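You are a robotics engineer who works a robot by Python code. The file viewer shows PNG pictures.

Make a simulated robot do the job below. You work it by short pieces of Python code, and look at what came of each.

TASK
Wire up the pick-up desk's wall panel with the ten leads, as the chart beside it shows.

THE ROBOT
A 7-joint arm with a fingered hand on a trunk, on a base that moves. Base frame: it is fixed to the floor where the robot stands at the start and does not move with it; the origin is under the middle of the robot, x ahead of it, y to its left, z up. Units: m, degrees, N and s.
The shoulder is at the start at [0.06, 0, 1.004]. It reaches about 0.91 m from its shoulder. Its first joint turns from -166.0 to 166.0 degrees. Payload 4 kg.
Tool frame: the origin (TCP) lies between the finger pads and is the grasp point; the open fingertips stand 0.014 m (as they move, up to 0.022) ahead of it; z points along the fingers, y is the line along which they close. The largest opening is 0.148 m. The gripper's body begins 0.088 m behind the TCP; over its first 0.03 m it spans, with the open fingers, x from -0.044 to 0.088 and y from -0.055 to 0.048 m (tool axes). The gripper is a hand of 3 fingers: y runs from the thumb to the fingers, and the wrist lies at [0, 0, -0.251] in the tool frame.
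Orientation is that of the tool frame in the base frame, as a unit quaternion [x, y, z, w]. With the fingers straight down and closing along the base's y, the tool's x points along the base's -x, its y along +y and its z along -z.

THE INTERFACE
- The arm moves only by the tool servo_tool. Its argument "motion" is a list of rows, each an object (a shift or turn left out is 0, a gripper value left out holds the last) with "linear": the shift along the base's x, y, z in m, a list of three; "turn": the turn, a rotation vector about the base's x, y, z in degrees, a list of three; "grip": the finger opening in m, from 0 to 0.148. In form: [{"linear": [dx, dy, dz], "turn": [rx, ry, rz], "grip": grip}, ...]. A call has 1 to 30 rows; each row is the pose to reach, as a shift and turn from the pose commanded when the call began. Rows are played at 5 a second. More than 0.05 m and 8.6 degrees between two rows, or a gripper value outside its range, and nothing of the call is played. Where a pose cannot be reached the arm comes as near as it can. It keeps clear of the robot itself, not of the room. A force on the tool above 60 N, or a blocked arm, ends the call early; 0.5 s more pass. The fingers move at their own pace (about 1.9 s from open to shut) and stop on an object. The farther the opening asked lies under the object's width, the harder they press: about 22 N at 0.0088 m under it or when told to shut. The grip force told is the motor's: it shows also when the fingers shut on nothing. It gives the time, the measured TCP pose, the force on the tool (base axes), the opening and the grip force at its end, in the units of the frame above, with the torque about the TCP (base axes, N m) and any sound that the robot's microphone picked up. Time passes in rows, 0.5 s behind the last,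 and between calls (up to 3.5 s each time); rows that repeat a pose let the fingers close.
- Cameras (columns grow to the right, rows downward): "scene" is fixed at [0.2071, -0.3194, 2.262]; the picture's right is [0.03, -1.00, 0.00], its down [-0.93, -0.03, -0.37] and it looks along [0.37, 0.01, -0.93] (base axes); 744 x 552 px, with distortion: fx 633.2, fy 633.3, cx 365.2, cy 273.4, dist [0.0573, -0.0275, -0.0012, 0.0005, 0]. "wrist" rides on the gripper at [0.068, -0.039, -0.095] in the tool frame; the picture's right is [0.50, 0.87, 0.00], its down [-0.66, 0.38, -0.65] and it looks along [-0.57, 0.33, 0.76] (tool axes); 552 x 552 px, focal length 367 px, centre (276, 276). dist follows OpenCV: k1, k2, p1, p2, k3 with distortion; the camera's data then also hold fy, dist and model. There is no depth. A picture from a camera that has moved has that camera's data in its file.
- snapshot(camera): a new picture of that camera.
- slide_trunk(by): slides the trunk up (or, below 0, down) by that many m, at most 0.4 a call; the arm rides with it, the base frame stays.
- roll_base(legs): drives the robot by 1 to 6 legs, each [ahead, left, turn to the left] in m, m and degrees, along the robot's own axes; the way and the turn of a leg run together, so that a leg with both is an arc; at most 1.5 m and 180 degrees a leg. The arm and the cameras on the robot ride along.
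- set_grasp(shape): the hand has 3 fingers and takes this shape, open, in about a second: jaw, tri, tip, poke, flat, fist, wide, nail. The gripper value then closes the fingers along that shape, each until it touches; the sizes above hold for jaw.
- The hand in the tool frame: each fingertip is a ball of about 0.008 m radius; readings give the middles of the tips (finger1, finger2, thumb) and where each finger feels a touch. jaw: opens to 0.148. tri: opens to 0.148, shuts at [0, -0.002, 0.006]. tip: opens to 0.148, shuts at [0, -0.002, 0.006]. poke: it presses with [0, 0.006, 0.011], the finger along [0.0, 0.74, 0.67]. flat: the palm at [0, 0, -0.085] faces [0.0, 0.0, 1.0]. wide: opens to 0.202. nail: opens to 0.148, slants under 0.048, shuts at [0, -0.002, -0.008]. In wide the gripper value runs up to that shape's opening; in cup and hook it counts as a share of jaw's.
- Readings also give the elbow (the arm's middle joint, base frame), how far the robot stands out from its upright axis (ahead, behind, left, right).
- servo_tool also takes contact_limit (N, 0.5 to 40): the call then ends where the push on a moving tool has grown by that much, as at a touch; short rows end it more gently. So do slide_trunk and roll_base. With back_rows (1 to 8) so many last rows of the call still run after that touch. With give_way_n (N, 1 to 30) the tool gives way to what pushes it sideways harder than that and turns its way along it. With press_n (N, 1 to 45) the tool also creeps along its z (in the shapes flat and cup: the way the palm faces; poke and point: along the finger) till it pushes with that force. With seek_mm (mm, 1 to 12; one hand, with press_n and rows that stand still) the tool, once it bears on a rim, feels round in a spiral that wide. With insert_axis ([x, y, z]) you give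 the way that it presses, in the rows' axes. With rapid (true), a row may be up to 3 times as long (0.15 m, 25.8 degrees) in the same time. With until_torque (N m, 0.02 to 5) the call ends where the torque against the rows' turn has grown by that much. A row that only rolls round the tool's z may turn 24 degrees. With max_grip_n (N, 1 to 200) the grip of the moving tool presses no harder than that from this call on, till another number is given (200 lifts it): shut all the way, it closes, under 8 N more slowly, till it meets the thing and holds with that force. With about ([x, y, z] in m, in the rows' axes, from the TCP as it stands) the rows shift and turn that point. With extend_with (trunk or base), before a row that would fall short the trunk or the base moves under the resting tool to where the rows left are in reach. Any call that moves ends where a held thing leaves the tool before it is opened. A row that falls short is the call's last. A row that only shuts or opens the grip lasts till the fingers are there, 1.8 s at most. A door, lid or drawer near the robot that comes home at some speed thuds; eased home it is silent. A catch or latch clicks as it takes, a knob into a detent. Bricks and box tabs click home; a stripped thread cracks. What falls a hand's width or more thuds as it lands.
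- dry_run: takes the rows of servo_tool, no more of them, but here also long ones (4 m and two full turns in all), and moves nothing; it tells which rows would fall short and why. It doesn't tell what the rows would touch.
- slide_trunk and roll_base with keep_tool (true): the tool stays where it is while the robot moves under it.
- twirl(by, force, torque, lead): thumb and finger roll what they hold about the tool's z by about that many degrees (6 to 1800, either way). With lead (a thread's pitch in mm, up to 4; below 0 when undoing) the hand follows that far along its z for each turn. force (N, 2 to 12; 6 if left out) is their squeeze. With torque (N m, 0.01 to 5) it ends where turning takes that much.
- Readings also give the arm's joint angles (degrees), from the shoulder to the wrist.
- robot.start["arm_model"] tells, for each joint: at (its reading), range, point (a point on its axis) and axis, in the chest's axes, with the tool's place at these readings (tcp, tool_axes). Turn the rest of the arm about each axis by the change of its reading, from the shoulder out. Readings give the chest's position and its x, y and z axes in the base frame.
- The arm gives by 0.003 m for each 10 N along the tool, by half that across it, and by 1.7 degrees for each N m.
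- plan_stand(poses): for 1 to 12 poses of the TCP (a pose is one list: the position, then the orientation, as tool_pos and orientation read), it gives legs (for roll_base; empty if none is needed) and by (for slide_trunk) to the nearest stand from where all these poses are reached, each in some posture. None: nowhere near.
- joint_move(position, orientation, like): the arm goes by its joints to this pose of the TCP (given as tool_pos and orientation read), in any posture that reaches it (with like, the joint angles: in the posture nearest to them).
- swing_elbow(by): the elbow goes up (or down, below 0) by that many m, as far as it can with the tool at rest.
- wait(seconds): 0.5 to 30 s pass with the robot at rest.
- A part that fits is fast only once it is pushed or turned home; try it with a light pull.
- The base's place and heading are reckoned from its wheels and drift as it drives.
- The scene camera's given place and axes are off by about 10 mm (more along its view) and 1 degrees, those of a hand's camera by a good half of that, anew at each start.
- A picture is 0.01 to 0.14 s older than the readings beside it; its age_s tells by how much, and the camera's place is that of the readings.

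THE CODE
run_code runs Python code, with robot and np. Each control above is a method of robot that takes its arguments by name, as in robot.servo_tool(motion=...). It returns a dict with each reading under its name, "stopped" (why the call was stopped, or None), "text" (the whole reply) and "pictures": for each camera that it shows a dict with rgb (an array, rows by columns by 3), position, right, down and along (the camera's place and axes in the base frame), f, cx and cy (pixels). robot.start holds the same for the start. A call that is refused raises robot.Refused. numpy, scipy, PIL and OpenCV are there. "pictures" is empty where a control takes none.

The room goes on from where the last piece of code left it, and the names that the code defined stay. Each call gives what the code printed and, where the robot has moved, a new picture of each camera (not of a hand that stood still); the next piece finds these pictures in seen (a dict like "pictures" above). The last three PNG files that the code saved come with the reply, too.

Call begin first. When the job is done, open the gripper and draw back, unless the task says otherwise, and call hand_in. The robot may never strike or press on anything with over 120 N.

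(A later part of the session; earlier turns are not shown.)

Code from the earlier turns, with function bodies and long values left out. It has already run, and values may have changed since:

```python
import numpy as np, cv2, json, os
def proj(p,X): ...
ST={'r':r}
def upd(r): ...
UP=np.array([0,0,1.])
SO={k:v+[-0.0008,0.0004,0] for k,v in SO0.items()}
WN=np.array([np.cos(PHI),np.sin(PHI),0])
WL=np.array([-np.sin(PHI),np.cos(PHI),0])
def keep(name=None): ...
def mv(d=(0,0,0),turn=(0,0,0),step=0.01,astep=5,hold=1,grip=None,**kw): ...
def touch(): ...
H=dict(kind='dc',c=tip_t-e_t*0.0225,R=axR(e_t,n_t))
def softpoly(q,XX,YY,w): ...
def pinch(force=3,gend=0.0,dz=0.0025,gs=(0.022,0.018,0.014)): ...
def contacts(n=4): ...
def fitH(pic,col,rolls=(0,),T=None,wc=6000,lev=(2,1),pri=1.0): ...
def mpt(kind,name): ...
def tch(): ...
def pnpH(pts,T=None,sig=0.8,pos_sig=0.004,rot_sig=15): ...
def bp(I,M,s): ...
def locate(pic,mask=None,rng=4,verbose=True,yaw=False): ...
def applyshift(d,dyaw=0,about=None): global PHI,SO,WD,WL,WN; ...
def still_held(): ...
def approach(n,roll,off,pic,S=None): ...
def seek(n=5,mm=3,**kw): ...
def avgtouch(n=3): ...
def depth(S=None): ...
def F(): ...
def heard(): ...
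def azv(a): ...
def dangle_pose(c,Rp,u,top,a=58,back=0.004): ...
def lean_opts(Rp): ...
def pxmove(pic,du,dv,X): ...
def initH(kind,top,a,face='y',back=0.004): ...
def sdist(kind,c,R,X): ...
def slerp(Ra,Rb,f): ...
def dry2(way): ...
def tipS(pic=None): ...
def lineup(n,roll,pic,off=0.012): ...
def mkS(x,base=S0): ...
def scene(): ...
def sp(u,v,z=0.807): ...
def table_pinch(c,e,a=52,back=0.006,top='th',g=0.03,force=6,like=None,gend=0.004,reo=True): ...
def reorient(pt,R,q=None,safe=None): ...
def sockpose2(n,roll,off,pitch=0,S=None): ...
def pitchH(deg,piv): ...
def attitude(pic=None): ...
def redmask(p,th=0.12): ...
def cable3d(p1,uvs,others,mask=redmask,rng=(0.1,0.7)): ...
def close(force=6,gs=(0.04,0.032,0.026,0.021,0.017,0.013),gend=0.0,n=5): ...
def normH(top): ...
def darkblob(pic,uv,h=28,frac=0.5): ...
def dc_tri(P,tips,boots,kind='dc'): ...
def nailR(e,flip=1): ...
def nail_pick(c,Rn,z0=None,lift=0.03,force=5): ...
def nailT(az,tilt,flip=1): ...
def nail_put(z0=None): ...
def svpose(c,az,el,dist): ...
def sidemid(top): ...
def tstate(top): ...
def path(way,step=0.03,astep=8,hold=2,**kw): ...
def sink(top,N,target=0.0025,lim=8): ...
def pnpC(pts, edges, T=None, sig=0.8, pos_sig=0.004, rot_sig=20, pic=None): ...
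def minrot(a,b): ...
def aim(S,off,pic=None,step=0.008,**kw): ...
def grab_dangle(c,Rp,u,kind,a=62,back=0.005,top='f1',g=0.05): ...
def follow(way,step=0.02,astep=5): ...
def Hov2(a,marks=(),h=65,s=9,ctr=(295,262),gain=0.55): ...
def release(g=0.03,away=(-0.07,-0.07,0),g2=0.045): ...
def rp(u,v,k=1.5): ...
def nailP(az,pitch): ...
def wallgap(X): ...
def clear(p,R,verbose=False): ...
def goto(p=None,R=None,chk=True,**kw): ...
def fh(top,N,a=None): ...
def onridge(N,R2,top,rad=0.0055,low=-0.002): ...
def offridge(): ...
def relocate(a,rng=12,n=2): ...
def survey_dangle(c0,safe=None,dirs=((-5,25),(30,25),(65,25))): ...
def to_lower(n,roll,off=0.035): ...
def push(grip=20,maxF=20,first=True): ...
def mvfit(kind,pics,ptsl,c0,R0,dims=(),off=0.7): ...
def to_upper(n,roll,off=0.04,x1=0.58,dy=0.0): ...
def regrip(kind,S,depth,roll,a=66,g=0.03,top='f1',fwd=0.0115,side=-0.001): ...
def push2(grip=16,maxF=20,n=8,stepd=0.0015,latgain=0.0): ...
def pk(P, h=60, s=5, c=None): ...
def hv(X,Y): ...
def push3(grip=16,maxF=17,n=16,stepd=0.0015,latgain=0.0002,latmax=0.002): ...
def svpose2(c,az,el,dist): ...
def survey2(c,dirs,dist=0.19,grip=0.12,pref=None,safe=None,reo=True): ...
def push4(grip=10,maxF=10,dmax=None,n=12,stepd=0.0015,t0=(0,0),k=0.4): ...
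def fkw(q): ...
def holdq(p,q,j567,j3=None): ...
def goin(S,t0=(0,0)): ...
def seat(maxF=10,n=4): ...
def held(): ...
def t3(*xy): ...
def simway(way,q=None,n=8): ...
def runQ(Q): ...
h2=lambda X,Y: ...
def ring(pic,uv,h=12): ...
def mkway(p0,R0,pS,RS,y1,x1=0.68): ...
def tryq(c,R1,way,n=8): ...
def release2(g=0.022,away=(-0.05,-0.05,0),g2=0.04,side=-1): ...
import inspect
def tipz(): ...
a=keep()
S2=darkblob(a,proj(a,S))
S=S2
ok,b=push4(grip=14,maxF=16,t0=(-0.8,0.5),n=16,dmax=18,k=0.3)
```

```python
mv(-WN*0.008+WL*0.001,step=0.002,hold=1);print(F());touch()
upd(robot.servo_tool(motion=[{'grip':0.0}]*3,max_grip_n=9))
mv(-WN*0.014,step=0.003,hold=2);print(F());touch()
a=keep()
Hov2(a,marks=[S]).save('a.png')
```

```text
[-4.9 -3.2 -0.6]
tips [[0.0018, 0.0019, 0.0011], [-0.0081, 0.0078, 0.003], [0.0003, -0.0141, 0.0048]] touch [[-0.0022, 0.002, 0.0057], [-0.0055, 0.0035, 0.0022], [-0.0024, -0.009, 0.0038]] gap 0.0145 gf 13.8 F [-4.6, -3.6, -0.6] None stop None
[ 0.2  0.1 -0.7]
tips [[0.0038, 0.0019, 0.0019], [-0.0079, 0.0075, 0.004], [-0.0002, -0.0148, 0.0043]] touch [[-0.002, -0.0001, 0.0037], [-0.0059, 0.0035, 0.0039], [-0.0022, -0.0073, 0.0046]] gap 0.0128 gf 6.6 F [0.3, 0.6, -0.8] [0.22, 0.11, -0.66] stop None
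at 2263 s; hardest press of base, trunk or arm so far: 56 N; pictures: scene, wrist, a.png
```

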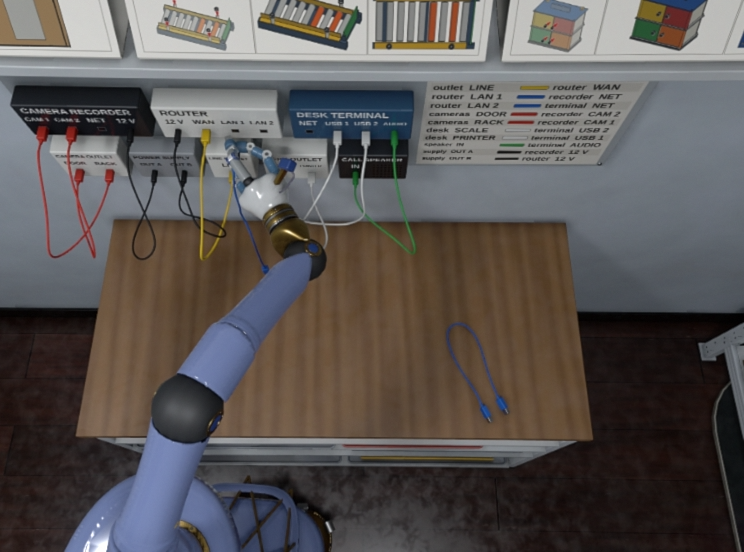

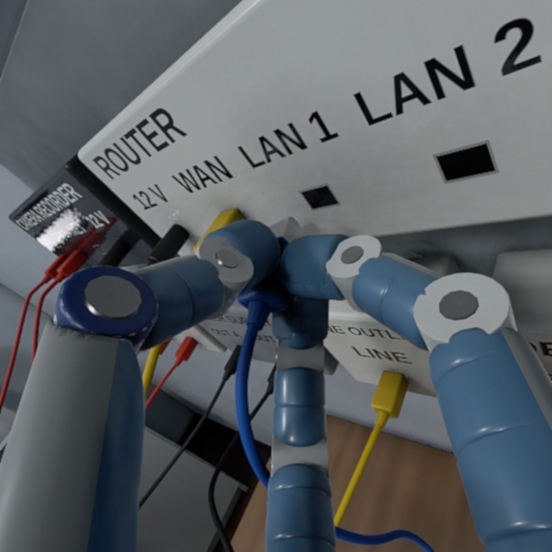

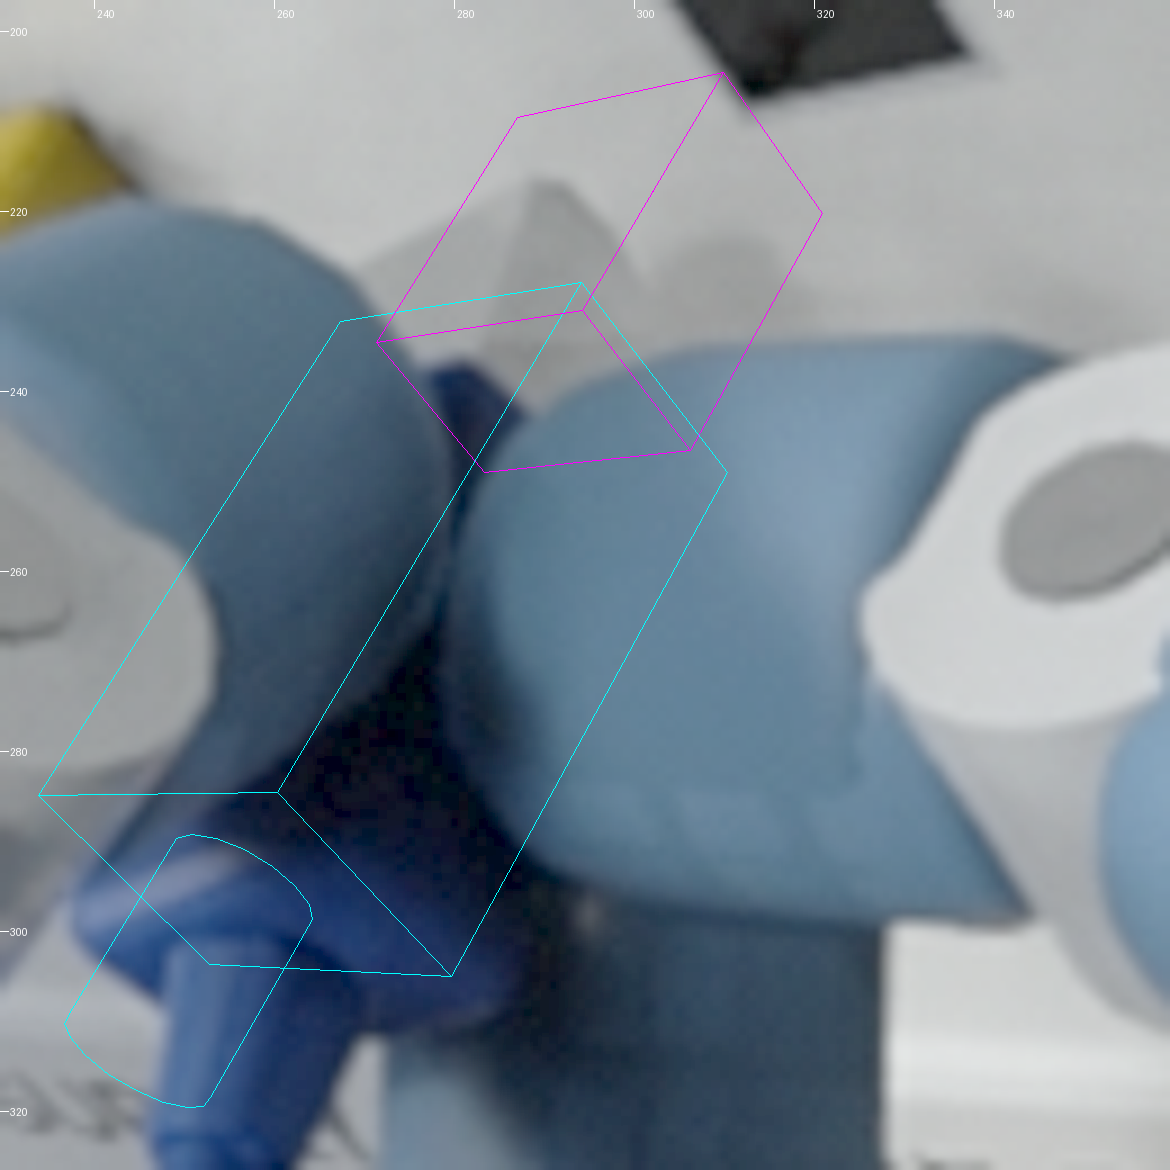

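```python
pnpH({'n+-':hv(528,187),'n++':hv(635,290),'f+-':hv(455,365),'r+-':hv(242,850),'r--':hv(78,912),'r++':hv(508,1000),'boot':hv(222,1165)},rot_sig=30)
Hov2(a,marks=[S]).save('a.png')
print(H['R'].apply([1,0,0])@[0,0,1],tipS(a))
```

```text
dx [ -4.3   1.1  -0.4 -10.4   4.4 -13.3] sd [0.3 0.2 0.5 2.5 0.5 0.8] res [-0.5 -0.5  2.3  0.6 -0.5 -0.8  6.8  0.1 -0.2  5.  -1.9 -0.5 -0.2 -0.6  2.5  0.2 -1.3]
c [-0.0088 -0.0036  0.0095] e [0.2968 0.1096 0.9486] y [ 0.9222  0.2249 -0.3146] contacts [array([-3.1,  8.9,  1.9]), array([-3.7,  6. ,  6.3]), array([-3.1,  6.8, -5.1])]
0.9486163576374878 [-10.9963  12.5752  -3.4114]
at 2263 s; hardest press of base, trunk or arm so far: 56 N; pictures: a.png
```

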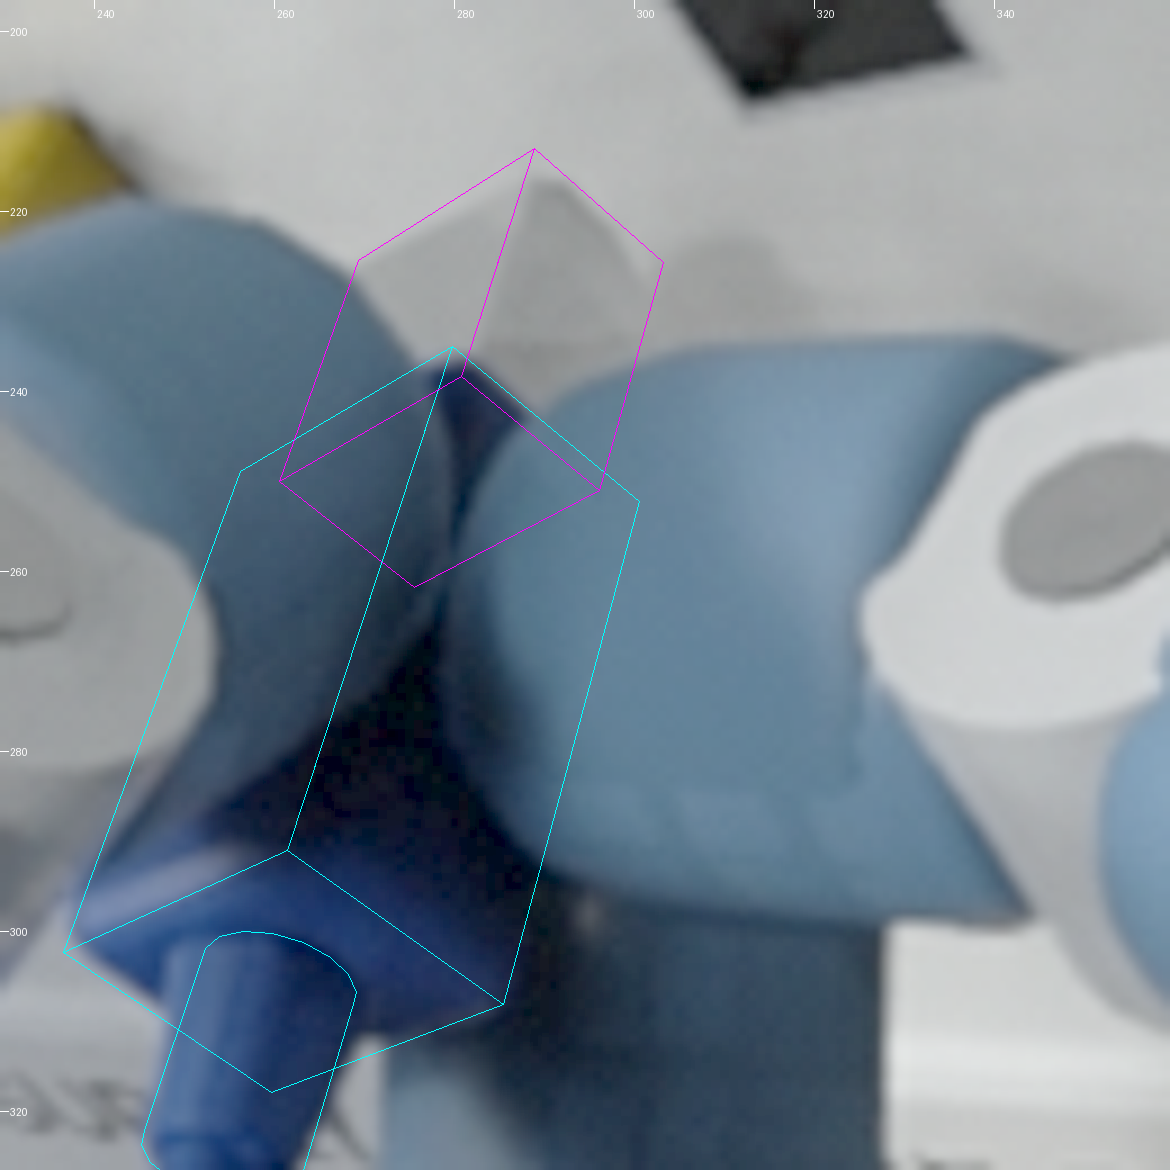

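```python
upd(robot.servo_tool(motion=[{'grip':0.0}],max_grip_n=5));touch()
a=keep()
approach('lan1',180,0.006,a,S-WL*0.001+UP*0.0005);a=keep();touch()
print(tipS(a))
Hov2(a,marks=[S]).save('a.png')
```

```text
tips [[0.0038, 0.0019, 0.0019], [-0.0075, 0.0081, 0.0038], [-0.0002, -0.0148, 0.0043]] touch [None, [-0.0055, 0.0029, 0.0041], [-0.0019, -0.0081, 0.0053]] gap 0.0122 gf 4.4 F [1.0, -0.7, -0.9] [0.31, -0.29, -0.54] stop None
move [ 1.9 -6.4  3.8] [  9.8   5.8 -12.9]
tips [[0.0035, 0.0028, 0.0017], [-0.0082, 0.0094, 0.0049], [-0.0002, -0.0148, 0.0043]] touch [None, [-0.0051, 0.0032, 0.0036], [-0.0022, -0.0077, 0.0056]] gap 0.0126 gf 5.4 F [0.3, 0.6, -0.5] [0.11, -0.45, -0.28] stop None
[-5.5302  0.2609  0.1259]
at 2269 s; hardest press of base, trunk or arm so far: 56 N; pictures: scene, wrist, a.png
```

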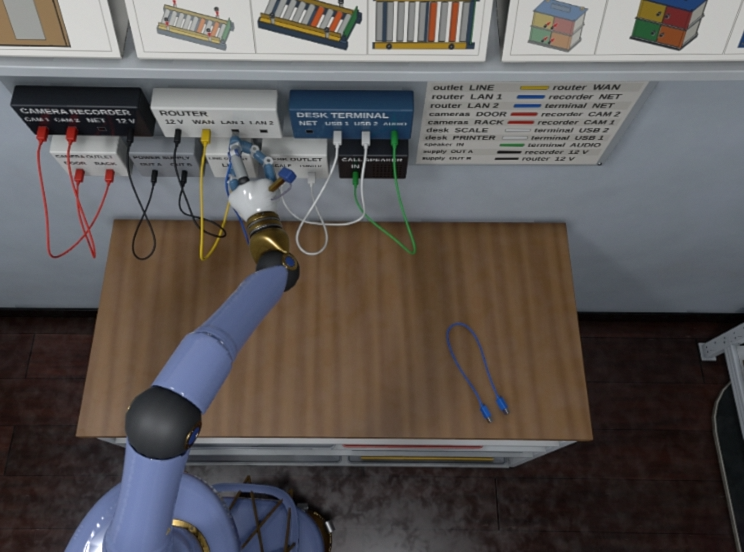

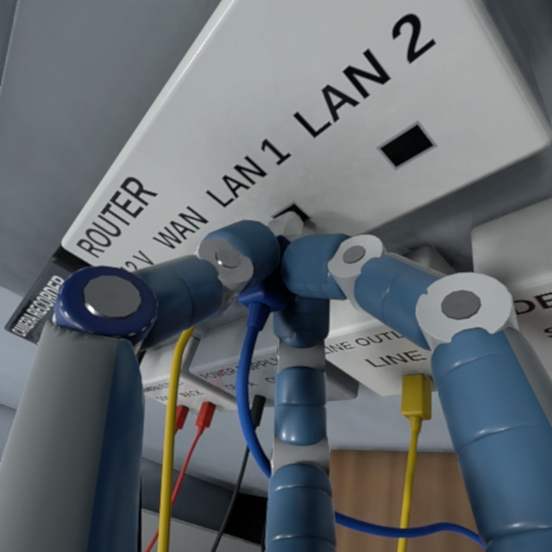

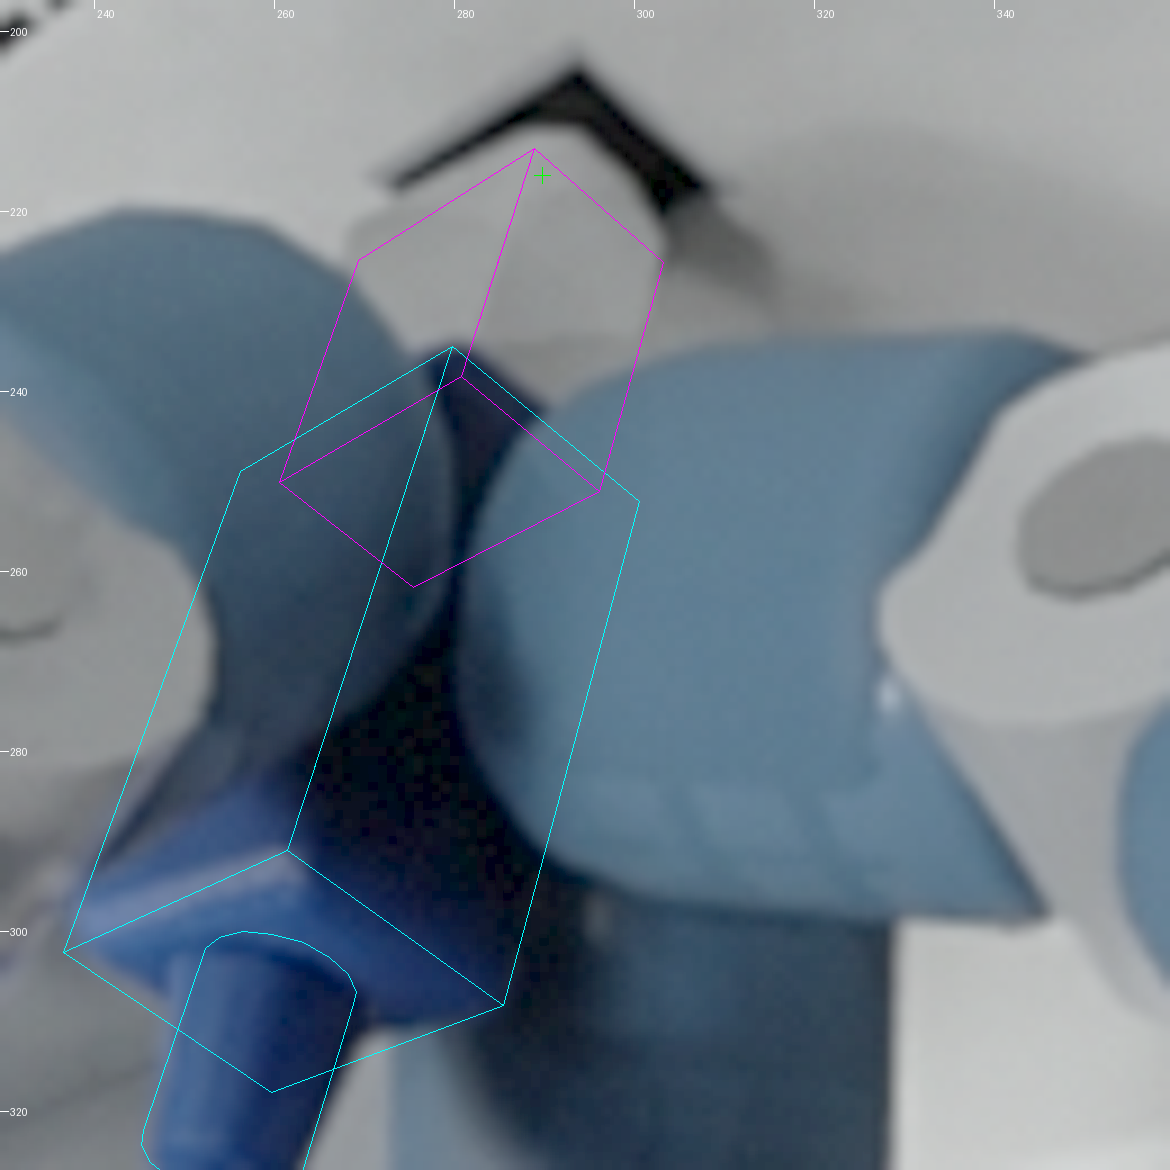

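```python
pnpH({'n+-':hv(527,130),'n--':hv(350,230),'n++':hv(667,237),'f+-':hv(450,345),'r+-':hv(285,860),'r--':hv(70,915),'r++':hv(503,1005)},rot_sig=30)
print(tipS(a))
Hov2(a,marks=[S]).save('a.png')
```

```text
dx [ 0.2 -0.2  1.2  1.9  3.9  5.1] sd [0.3 0.2 0.5 1.3 0.5 0.7] res [ 0.5  0.6  0.5 -0.6 -1.3  0.6  0.6 -1.5  0.5  0.6  0.9  2.  -2.1 -1.5  0.6 -0.6]
c [-0.0086 -0.0038  0.0107] e [0.3939 0.0653 0.9168] y [ 0.8834  0.2487 -0.3972] contacts [array([-4.7,  7.6,  5.5]), array([-2.4,  6.7, -5.6])]
[-4.5276 -1.8534  2.1169]
at 2269 s; hardest press of base, trunk or arm so far: 56 N; pictures: a.png
```

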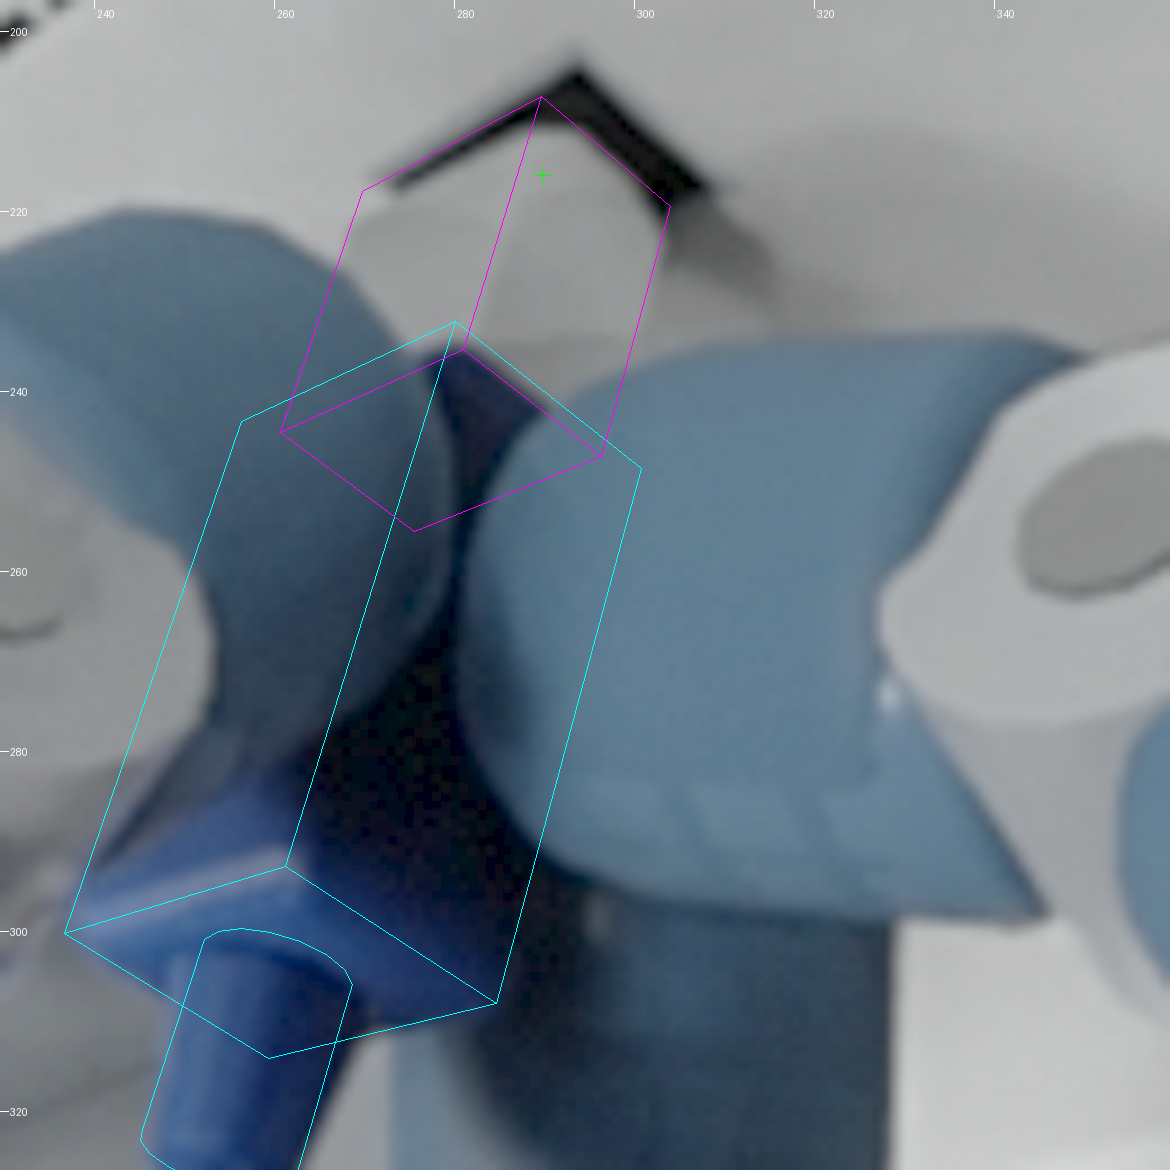

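```python
approach('lan1',180,0.0045,a,S-WL*0.0009+UP*0.0007);a=keep();touch();print(tipS(a))
Hov2(a,marks=[S]).save('a.png')
```

```text
move [ 1.  -1.7  1.1] [-2.1  3.6  4.7]
tips [[0.0035, 0.0028, 0.0017], [-0.0082, 0.0094, 0.0049], [-0.0002, -0.0148, 0.0043]] touch [None, [-0.0063, 0.0023, 0.004], [-0.0025, -0.0076, 0.0054]] gap 0.0126 gf 4.8 F [0.4, -0.1, -0.8] [0.21, -0.44, -0.16] stop None
[-4.5948 -1.4109  1.9013]
at 2273 s; hardest press of base, trunk or arm so far: 56 N; pictures: scene, wrist, a.png
```

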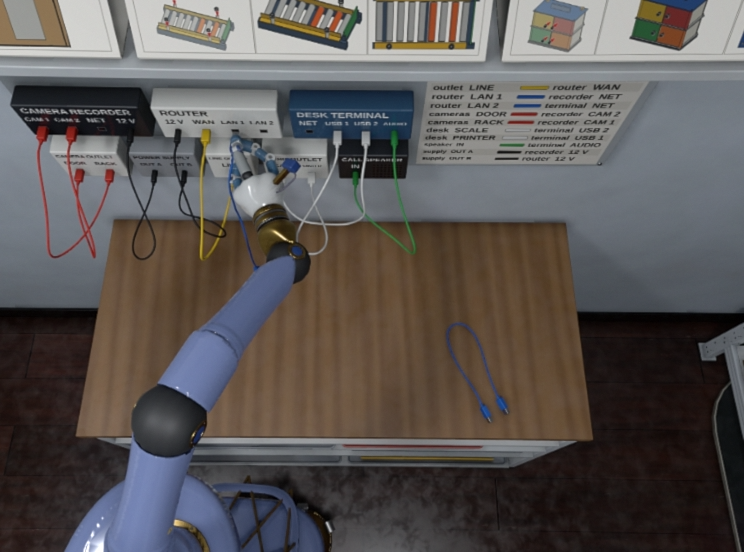

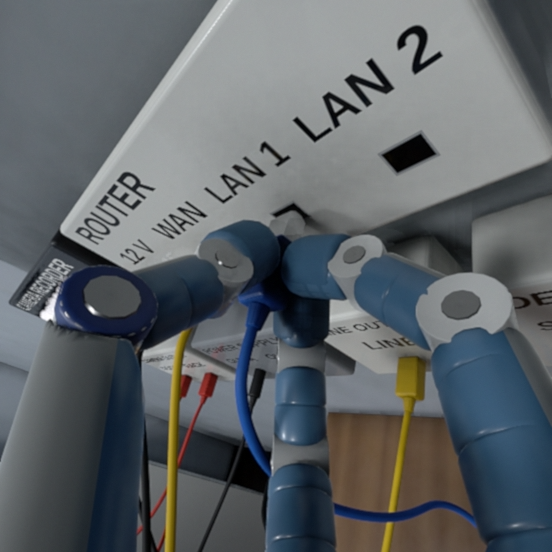

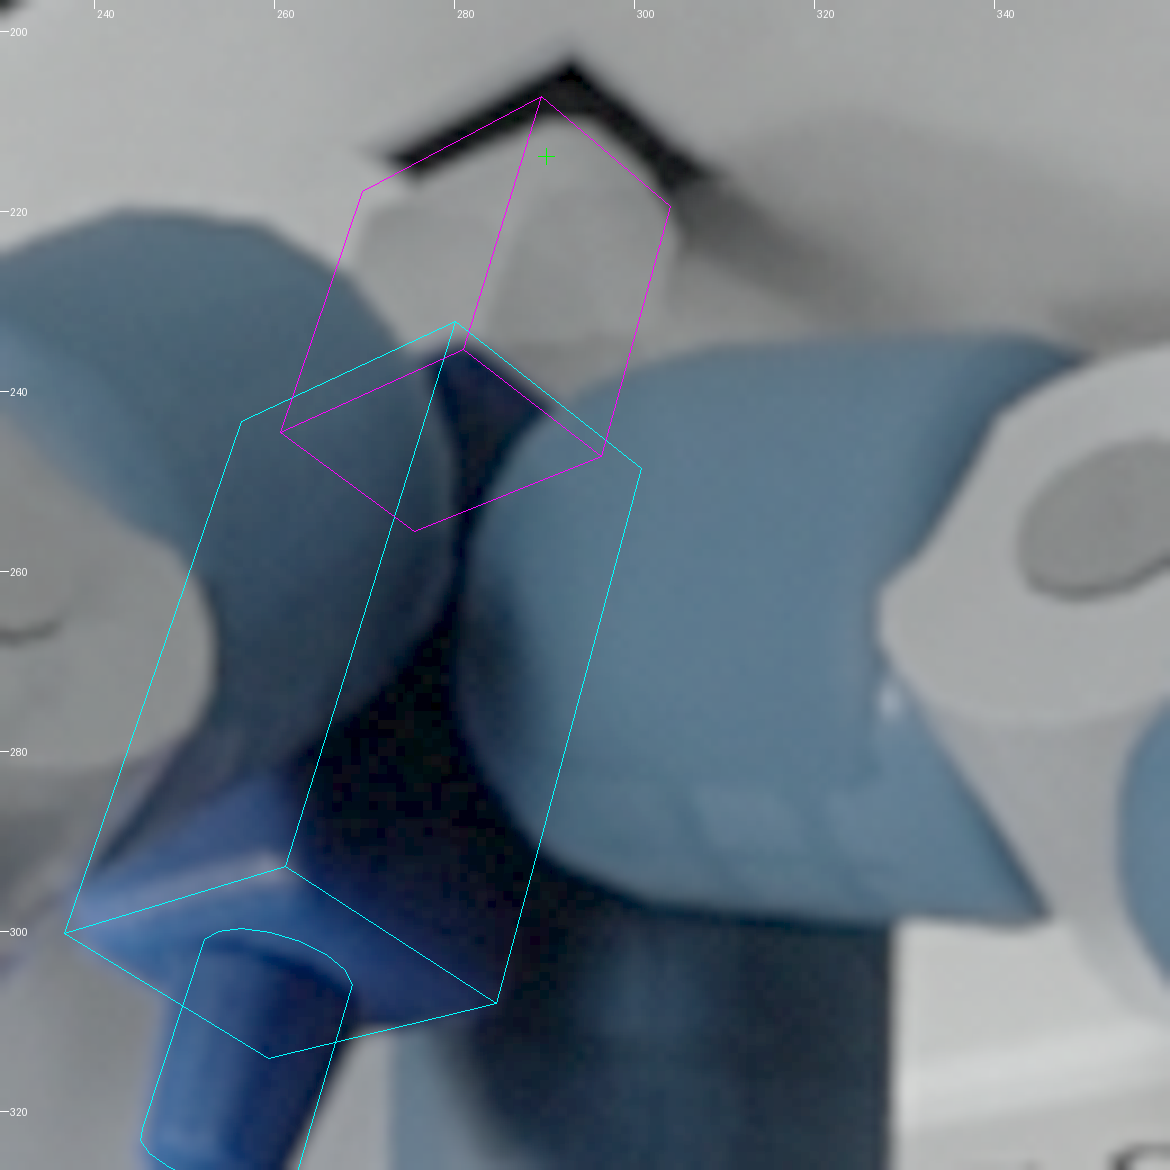

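```python
def creep(t0=(-0.8,0.6),lim=1.8,n=10,dmax=8,k=0.6,step=0.001):
    for i in range(n):
        d=tipS();f0=F()
        lat=np.clip((np.array(t0)-d[1:])*k,-0.8,0.8) if d[0]<-1.5 else np.zeros(2)
        mv(WN*step+(WL*lat[0]+UP*lat[1])/1000,hold=2);b=keep();d=tipS(b);f=F();print(d.round(1),f,len(tch()))
        if f[0]<-lim or d[0]>dmax or len(tch())<2: break
    return b
b=creep()
Hov2(b,marks=[S]).save('a.png')
```

```text
[-4.4 -1.3  1.6] [-0.  -0.4 -0.7] 2
[-1.7 -0.2  0.7] [ 0.  -0.   0.1] 2
[-1.1 -0.7  0.2] [ 0.4  0.1 -0.2] 2
[-1.7 -2.1  0.8] [-0.1  0.  -0.1] 2
[ 0.1 -0.4  0.1] [-0.   0.1  0.1] 2
[ 0.2 -0.3  1.7] [-1.2  0.3 -0.1] 2
[ 1.8 -1.2  0.9] [-3.6 -0.2  0.1] 2
at 2282 s; hardest press of base, trunk or arm so far: 56 N; pictures: scene, wrist, a.png
```

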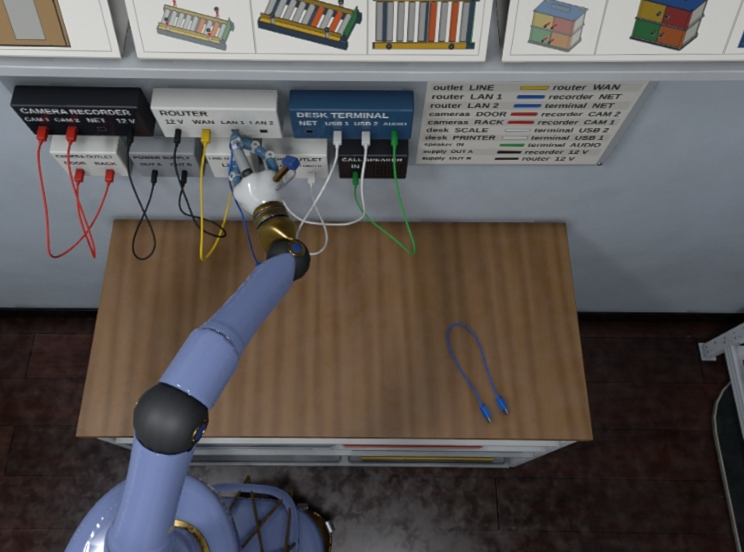

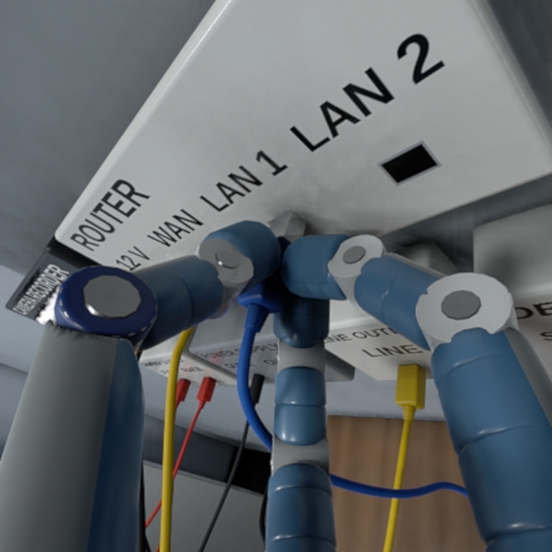

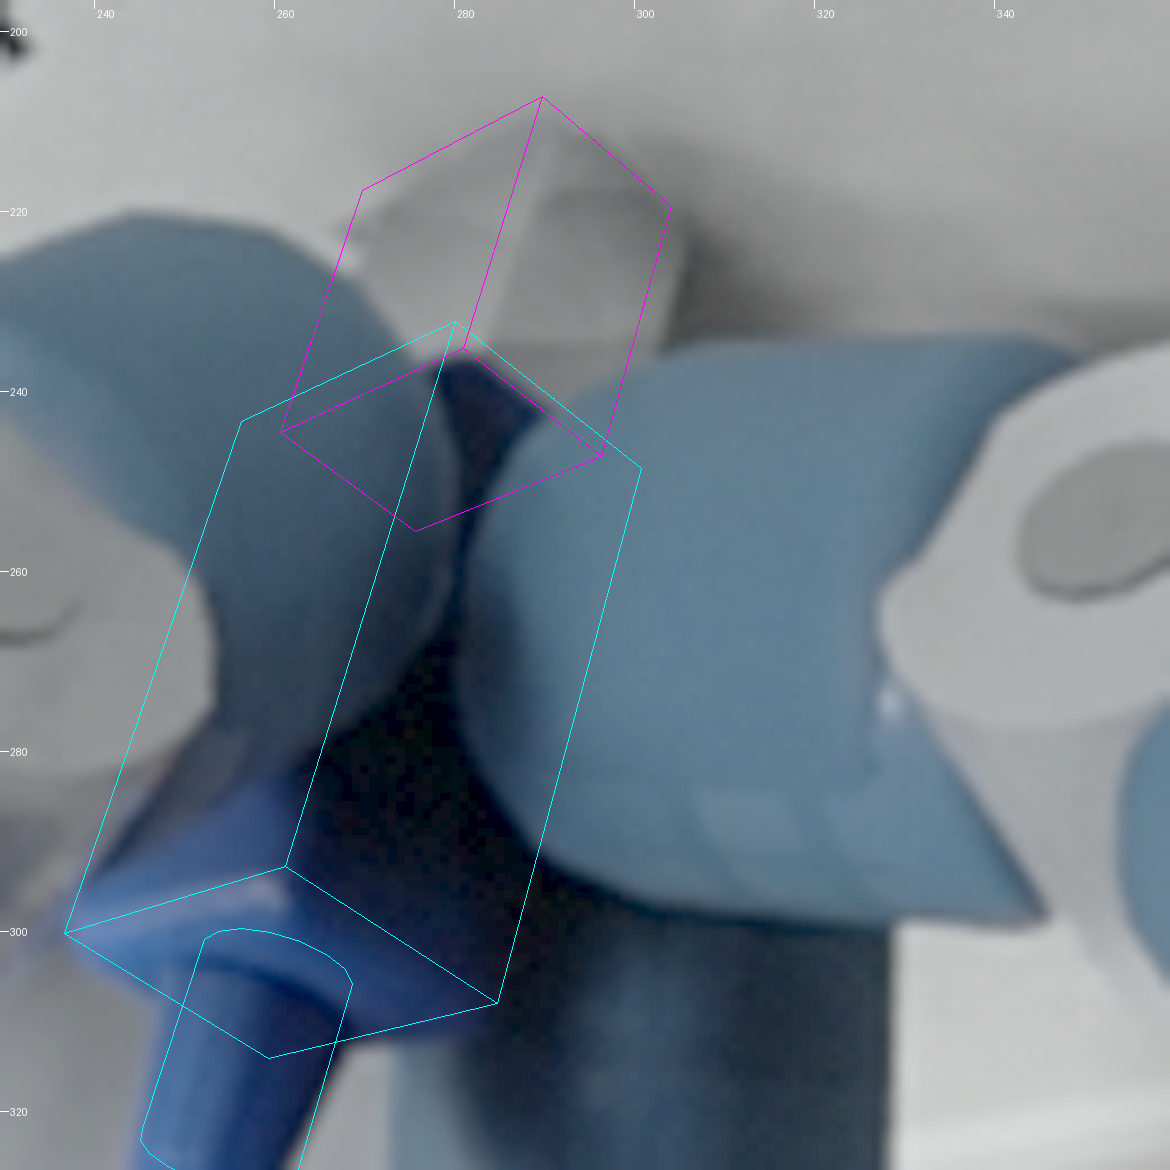

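```python
def reaim(t0,off=-1.8,n=4,tol=0.4):
    for i in range(n):
        d=tipS();err=np.array([off,*t0])-d
        if i and np.abs(err[1:]).max()<tol and abs(err[0])<0.8: break
        mv((WN*err[0]+WL*err[1]+UP*err[2])/1000*(1 if i==0 else 0.6),hold=3)
    b=keep();print('aim',tipS(b).round(1),F());return b
mv(-WN*0.004,step=0.002,hold=1)
a=reaim((0.3,0.2))
Hov2(a,marks=[S]).save('a.png')
```

```text
aim [-1.8  0.6 -0.1] [ 0.2  0.  -0.2]
at 2283 s; hardest press of base, trunk or arm so far: 56 N; pictures: scene, wrist, a.png
```

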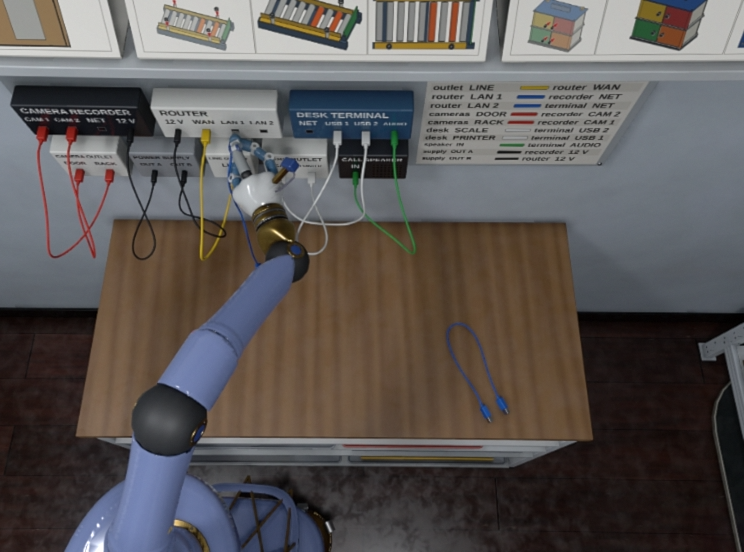

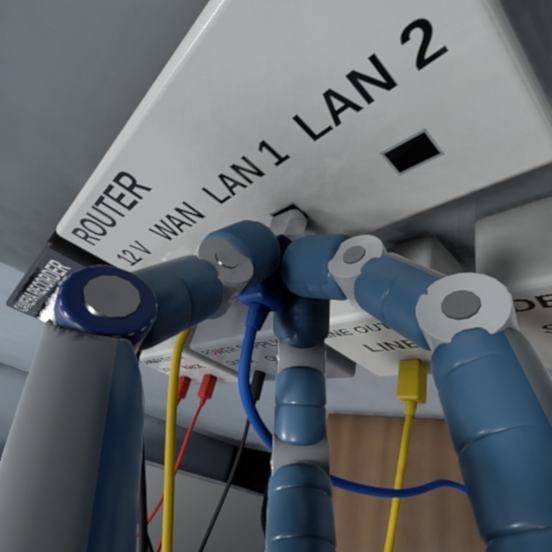

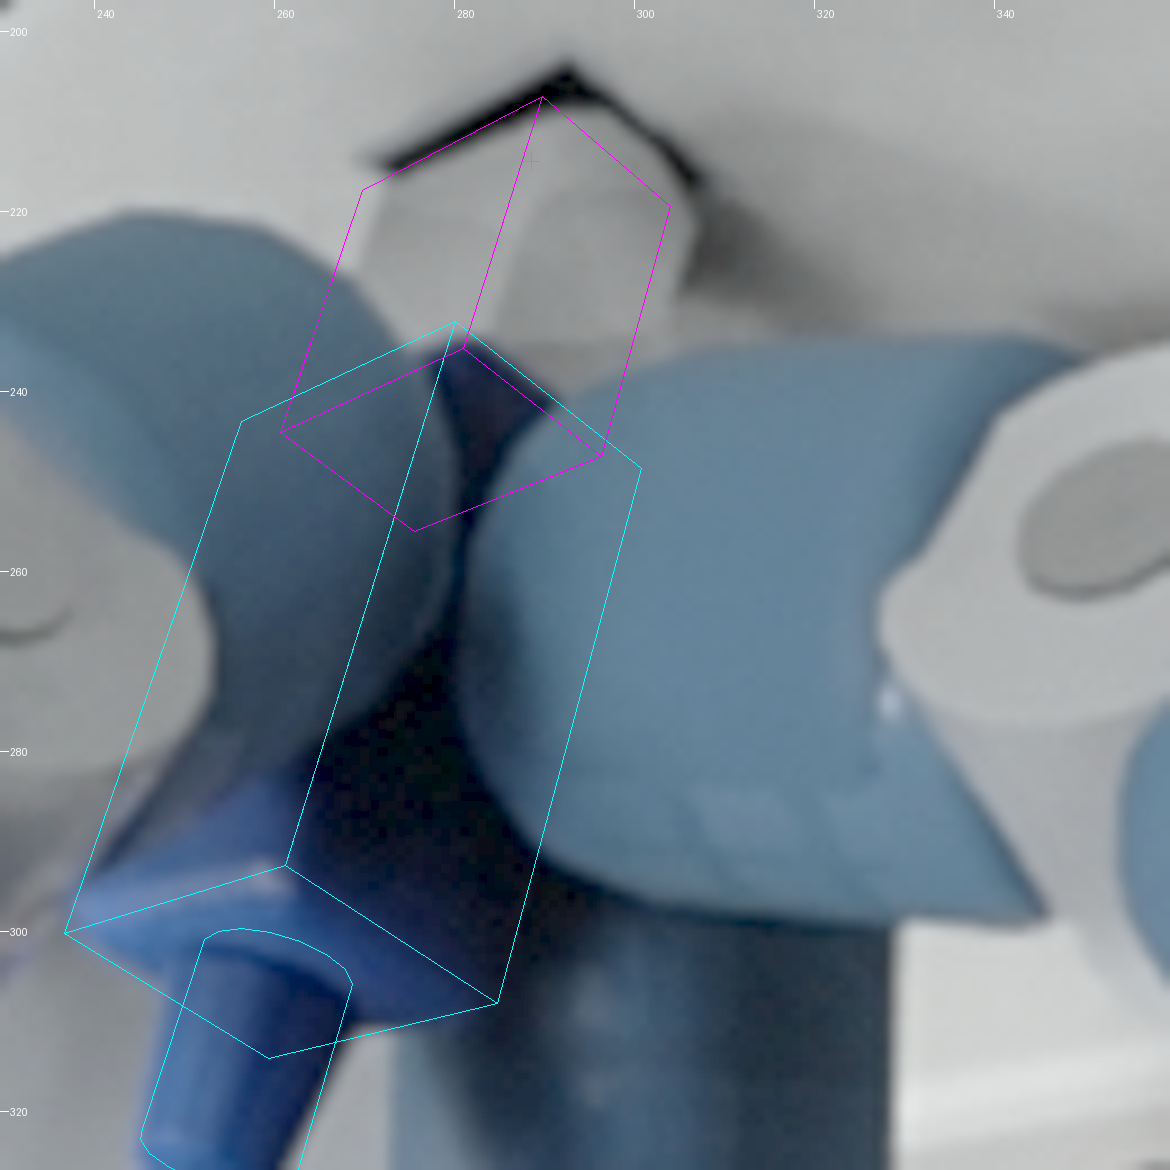

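```python
pnpH({'n+-':hv(553,117),'n--':hv(378,208),'n++':hv(695,228),'f+-':hv(460,342),'r+-':hv(280,868),'r--':hv(68,912),'r++':hv(497,1008)},rot_sig=30)
print(tipS(a))
a=reaim((0.1,0.1),off=-1.5)
r=mv(WN*0.008,step=0.001,contact_limit=2);b=keep();print(tipS(b),F(),r['stopped']);touch()
Hov2(b,marks=[S]).save('a.png')
```

```text
dx [ 0.7 -0.1 -0.5 -0.2  0.1  3. ] sd [0.3 0.2 0.4 1.3 0.5 0.6] res [ 0.4  0.7  0.2 -0.4 -1.4  0.3  1.3 -1.8  0.2  0.6  1.1  1.4 -2.  -0.9  0.7  0.2]
c [-0.0079 -0.0038  0.0102] e [0.4395 0.077  0.8949] y [ 0.8627  0.2411 -0.4445] contacts [array([-4. ,  5.7,  6.6]), array([-1.9,  7.3, -5.7])]
[-2.0338 -1.5757  0.2239]
aim [-0.8  0.4 -0.2] [-0.3  0.1 -0.3]
[3.006  0.1258 0.2252] [-0.3  0.2 -0.9] stopped in row 7: the force on the tool changed by as much as was asked; the commanded pose now lies on the row's line, as far along as the tool got
tips [[0.0035, 0.0028, 0.0017], [-0.0082, 0.0094, 0.0049], [-0.0002, -0.0148, 0.0043]] touch [None, [-0.007, 0.0025, 0.0035], [-0.0025, -0.0079, 0.0055]] gap 0.0129 gf 5.6 F [-0.3, 0.2, -0.9] None stop stopped in row 7: the force on the tool changed by as much as was asked; the commanded pose now lies on the row's line, as far along as the tool got
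at 2289 s; hardest press of base, trunk or arm so far: 56 N; pictures: scene, wrist, a.png
```

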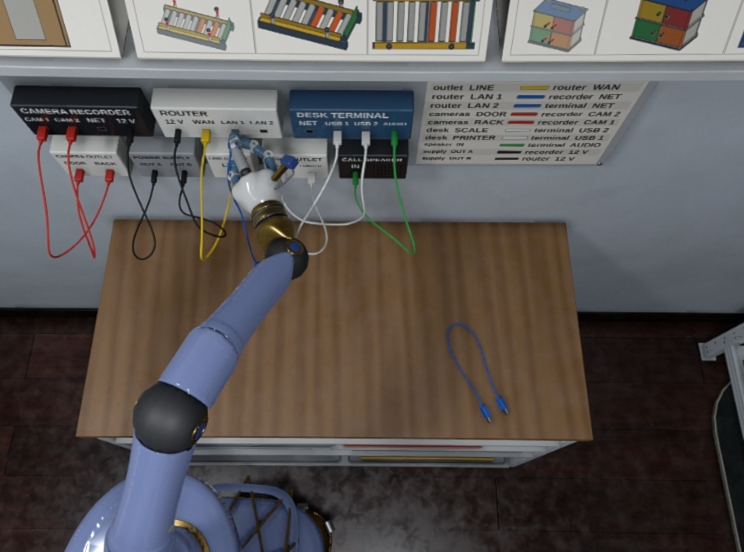

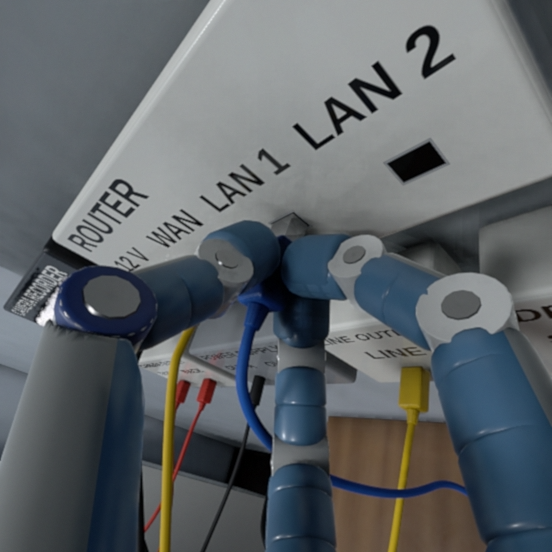

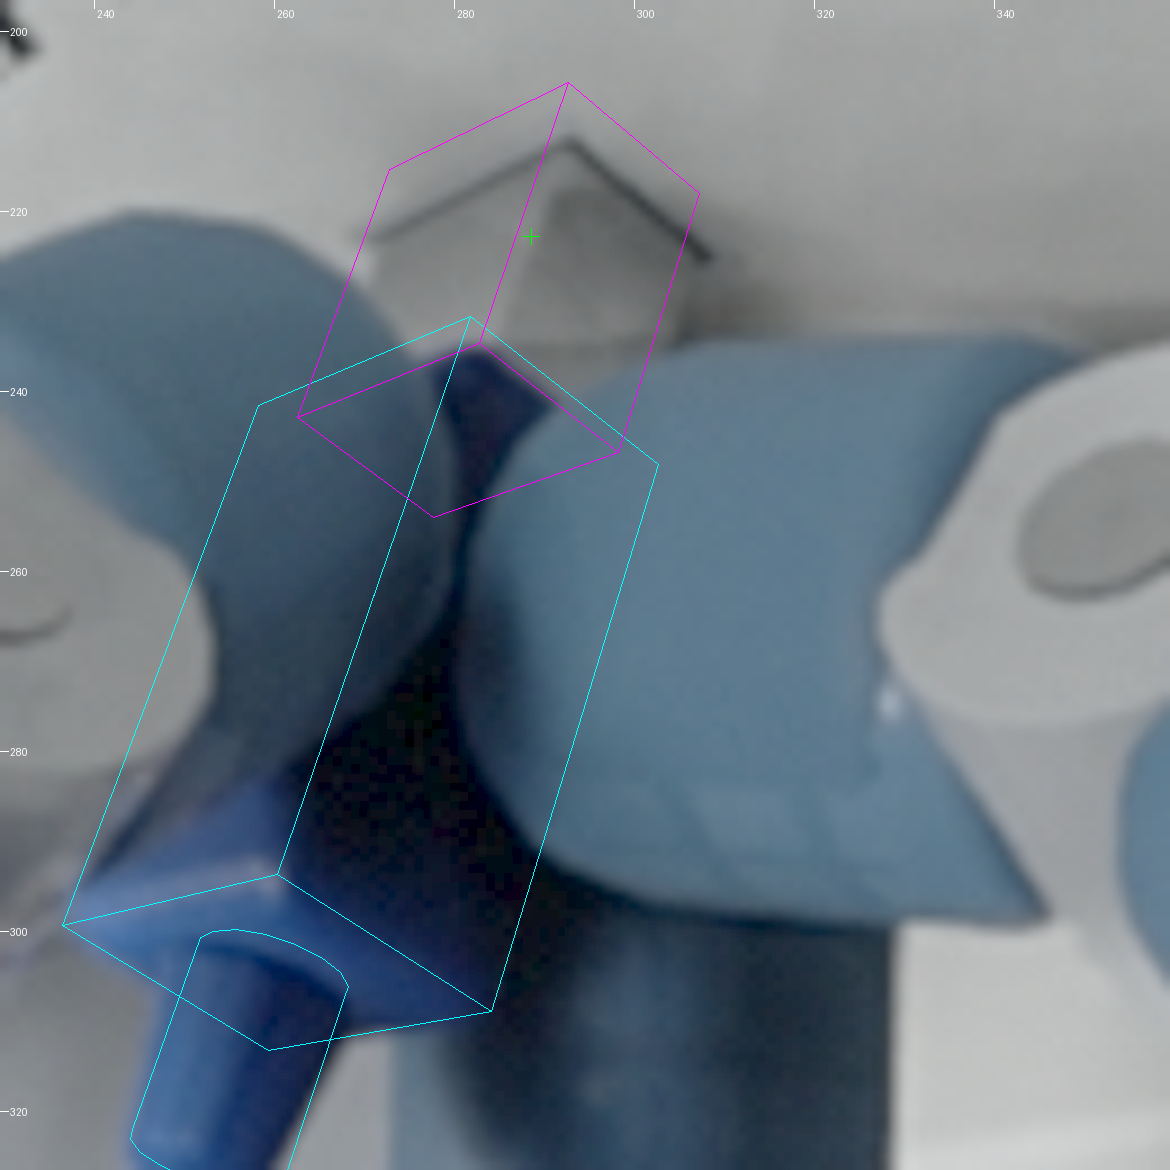

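```python
upd(robot.servo_tool(motion=[{'grip':0.0}],max_grip_n=7))
for i in range(6):
    mv(WN*0.0015,hold=1);b=keep();print(tipS(b).round(1),F(),[(H['R'].inv().apply(t-H['c'])*1000).round(1).tolist() for t in tch()],heard())
    if F()[0]<-4.5: break
Hov2(b,marks=[S]).save('a.png')
```

```text
[4.5 0.5 0.7] [-2.9 -1.1 -1.2] [[3.3, 7.4, 6.0], [-4.2, 6.2, 6.8], [-2.0, 6.4, -5.4]] []
[ 4.3 -0.3  0.7] [-3.6 -2.5 -0.9] [[2.9, 7.9, 6.1], [-3.7, 6.3, 7.3], [-3.1, 6.3, -5.6]] []
[ 6.5 -1.   1.2] [-3.9 -1.5 -1. ] [[3.2, 8.2, 5.7], [-5.0, 6.5, 7.2], [-2.2, 6.2, -6.3]] []
[ 7.1 -1.1  1.5] [-4.2 -1.5 -1.3] [[2.7, 8.6, 6.1], [-4.1, 6.4, 6.4], [-2.0, 6.8, -5.9]] []
[ 7.2 -0.8  2.5] [-5.9 -1.9 -1.3] [[3.0, 7.5, 5.6], [-3.8, 7.2, 7.2], [-3.3, 6.3, -5.4]] []
at 2292 s; hardest press of base, trunk or arm so far: 56 N; pictures: scene, wrist, a.png
```

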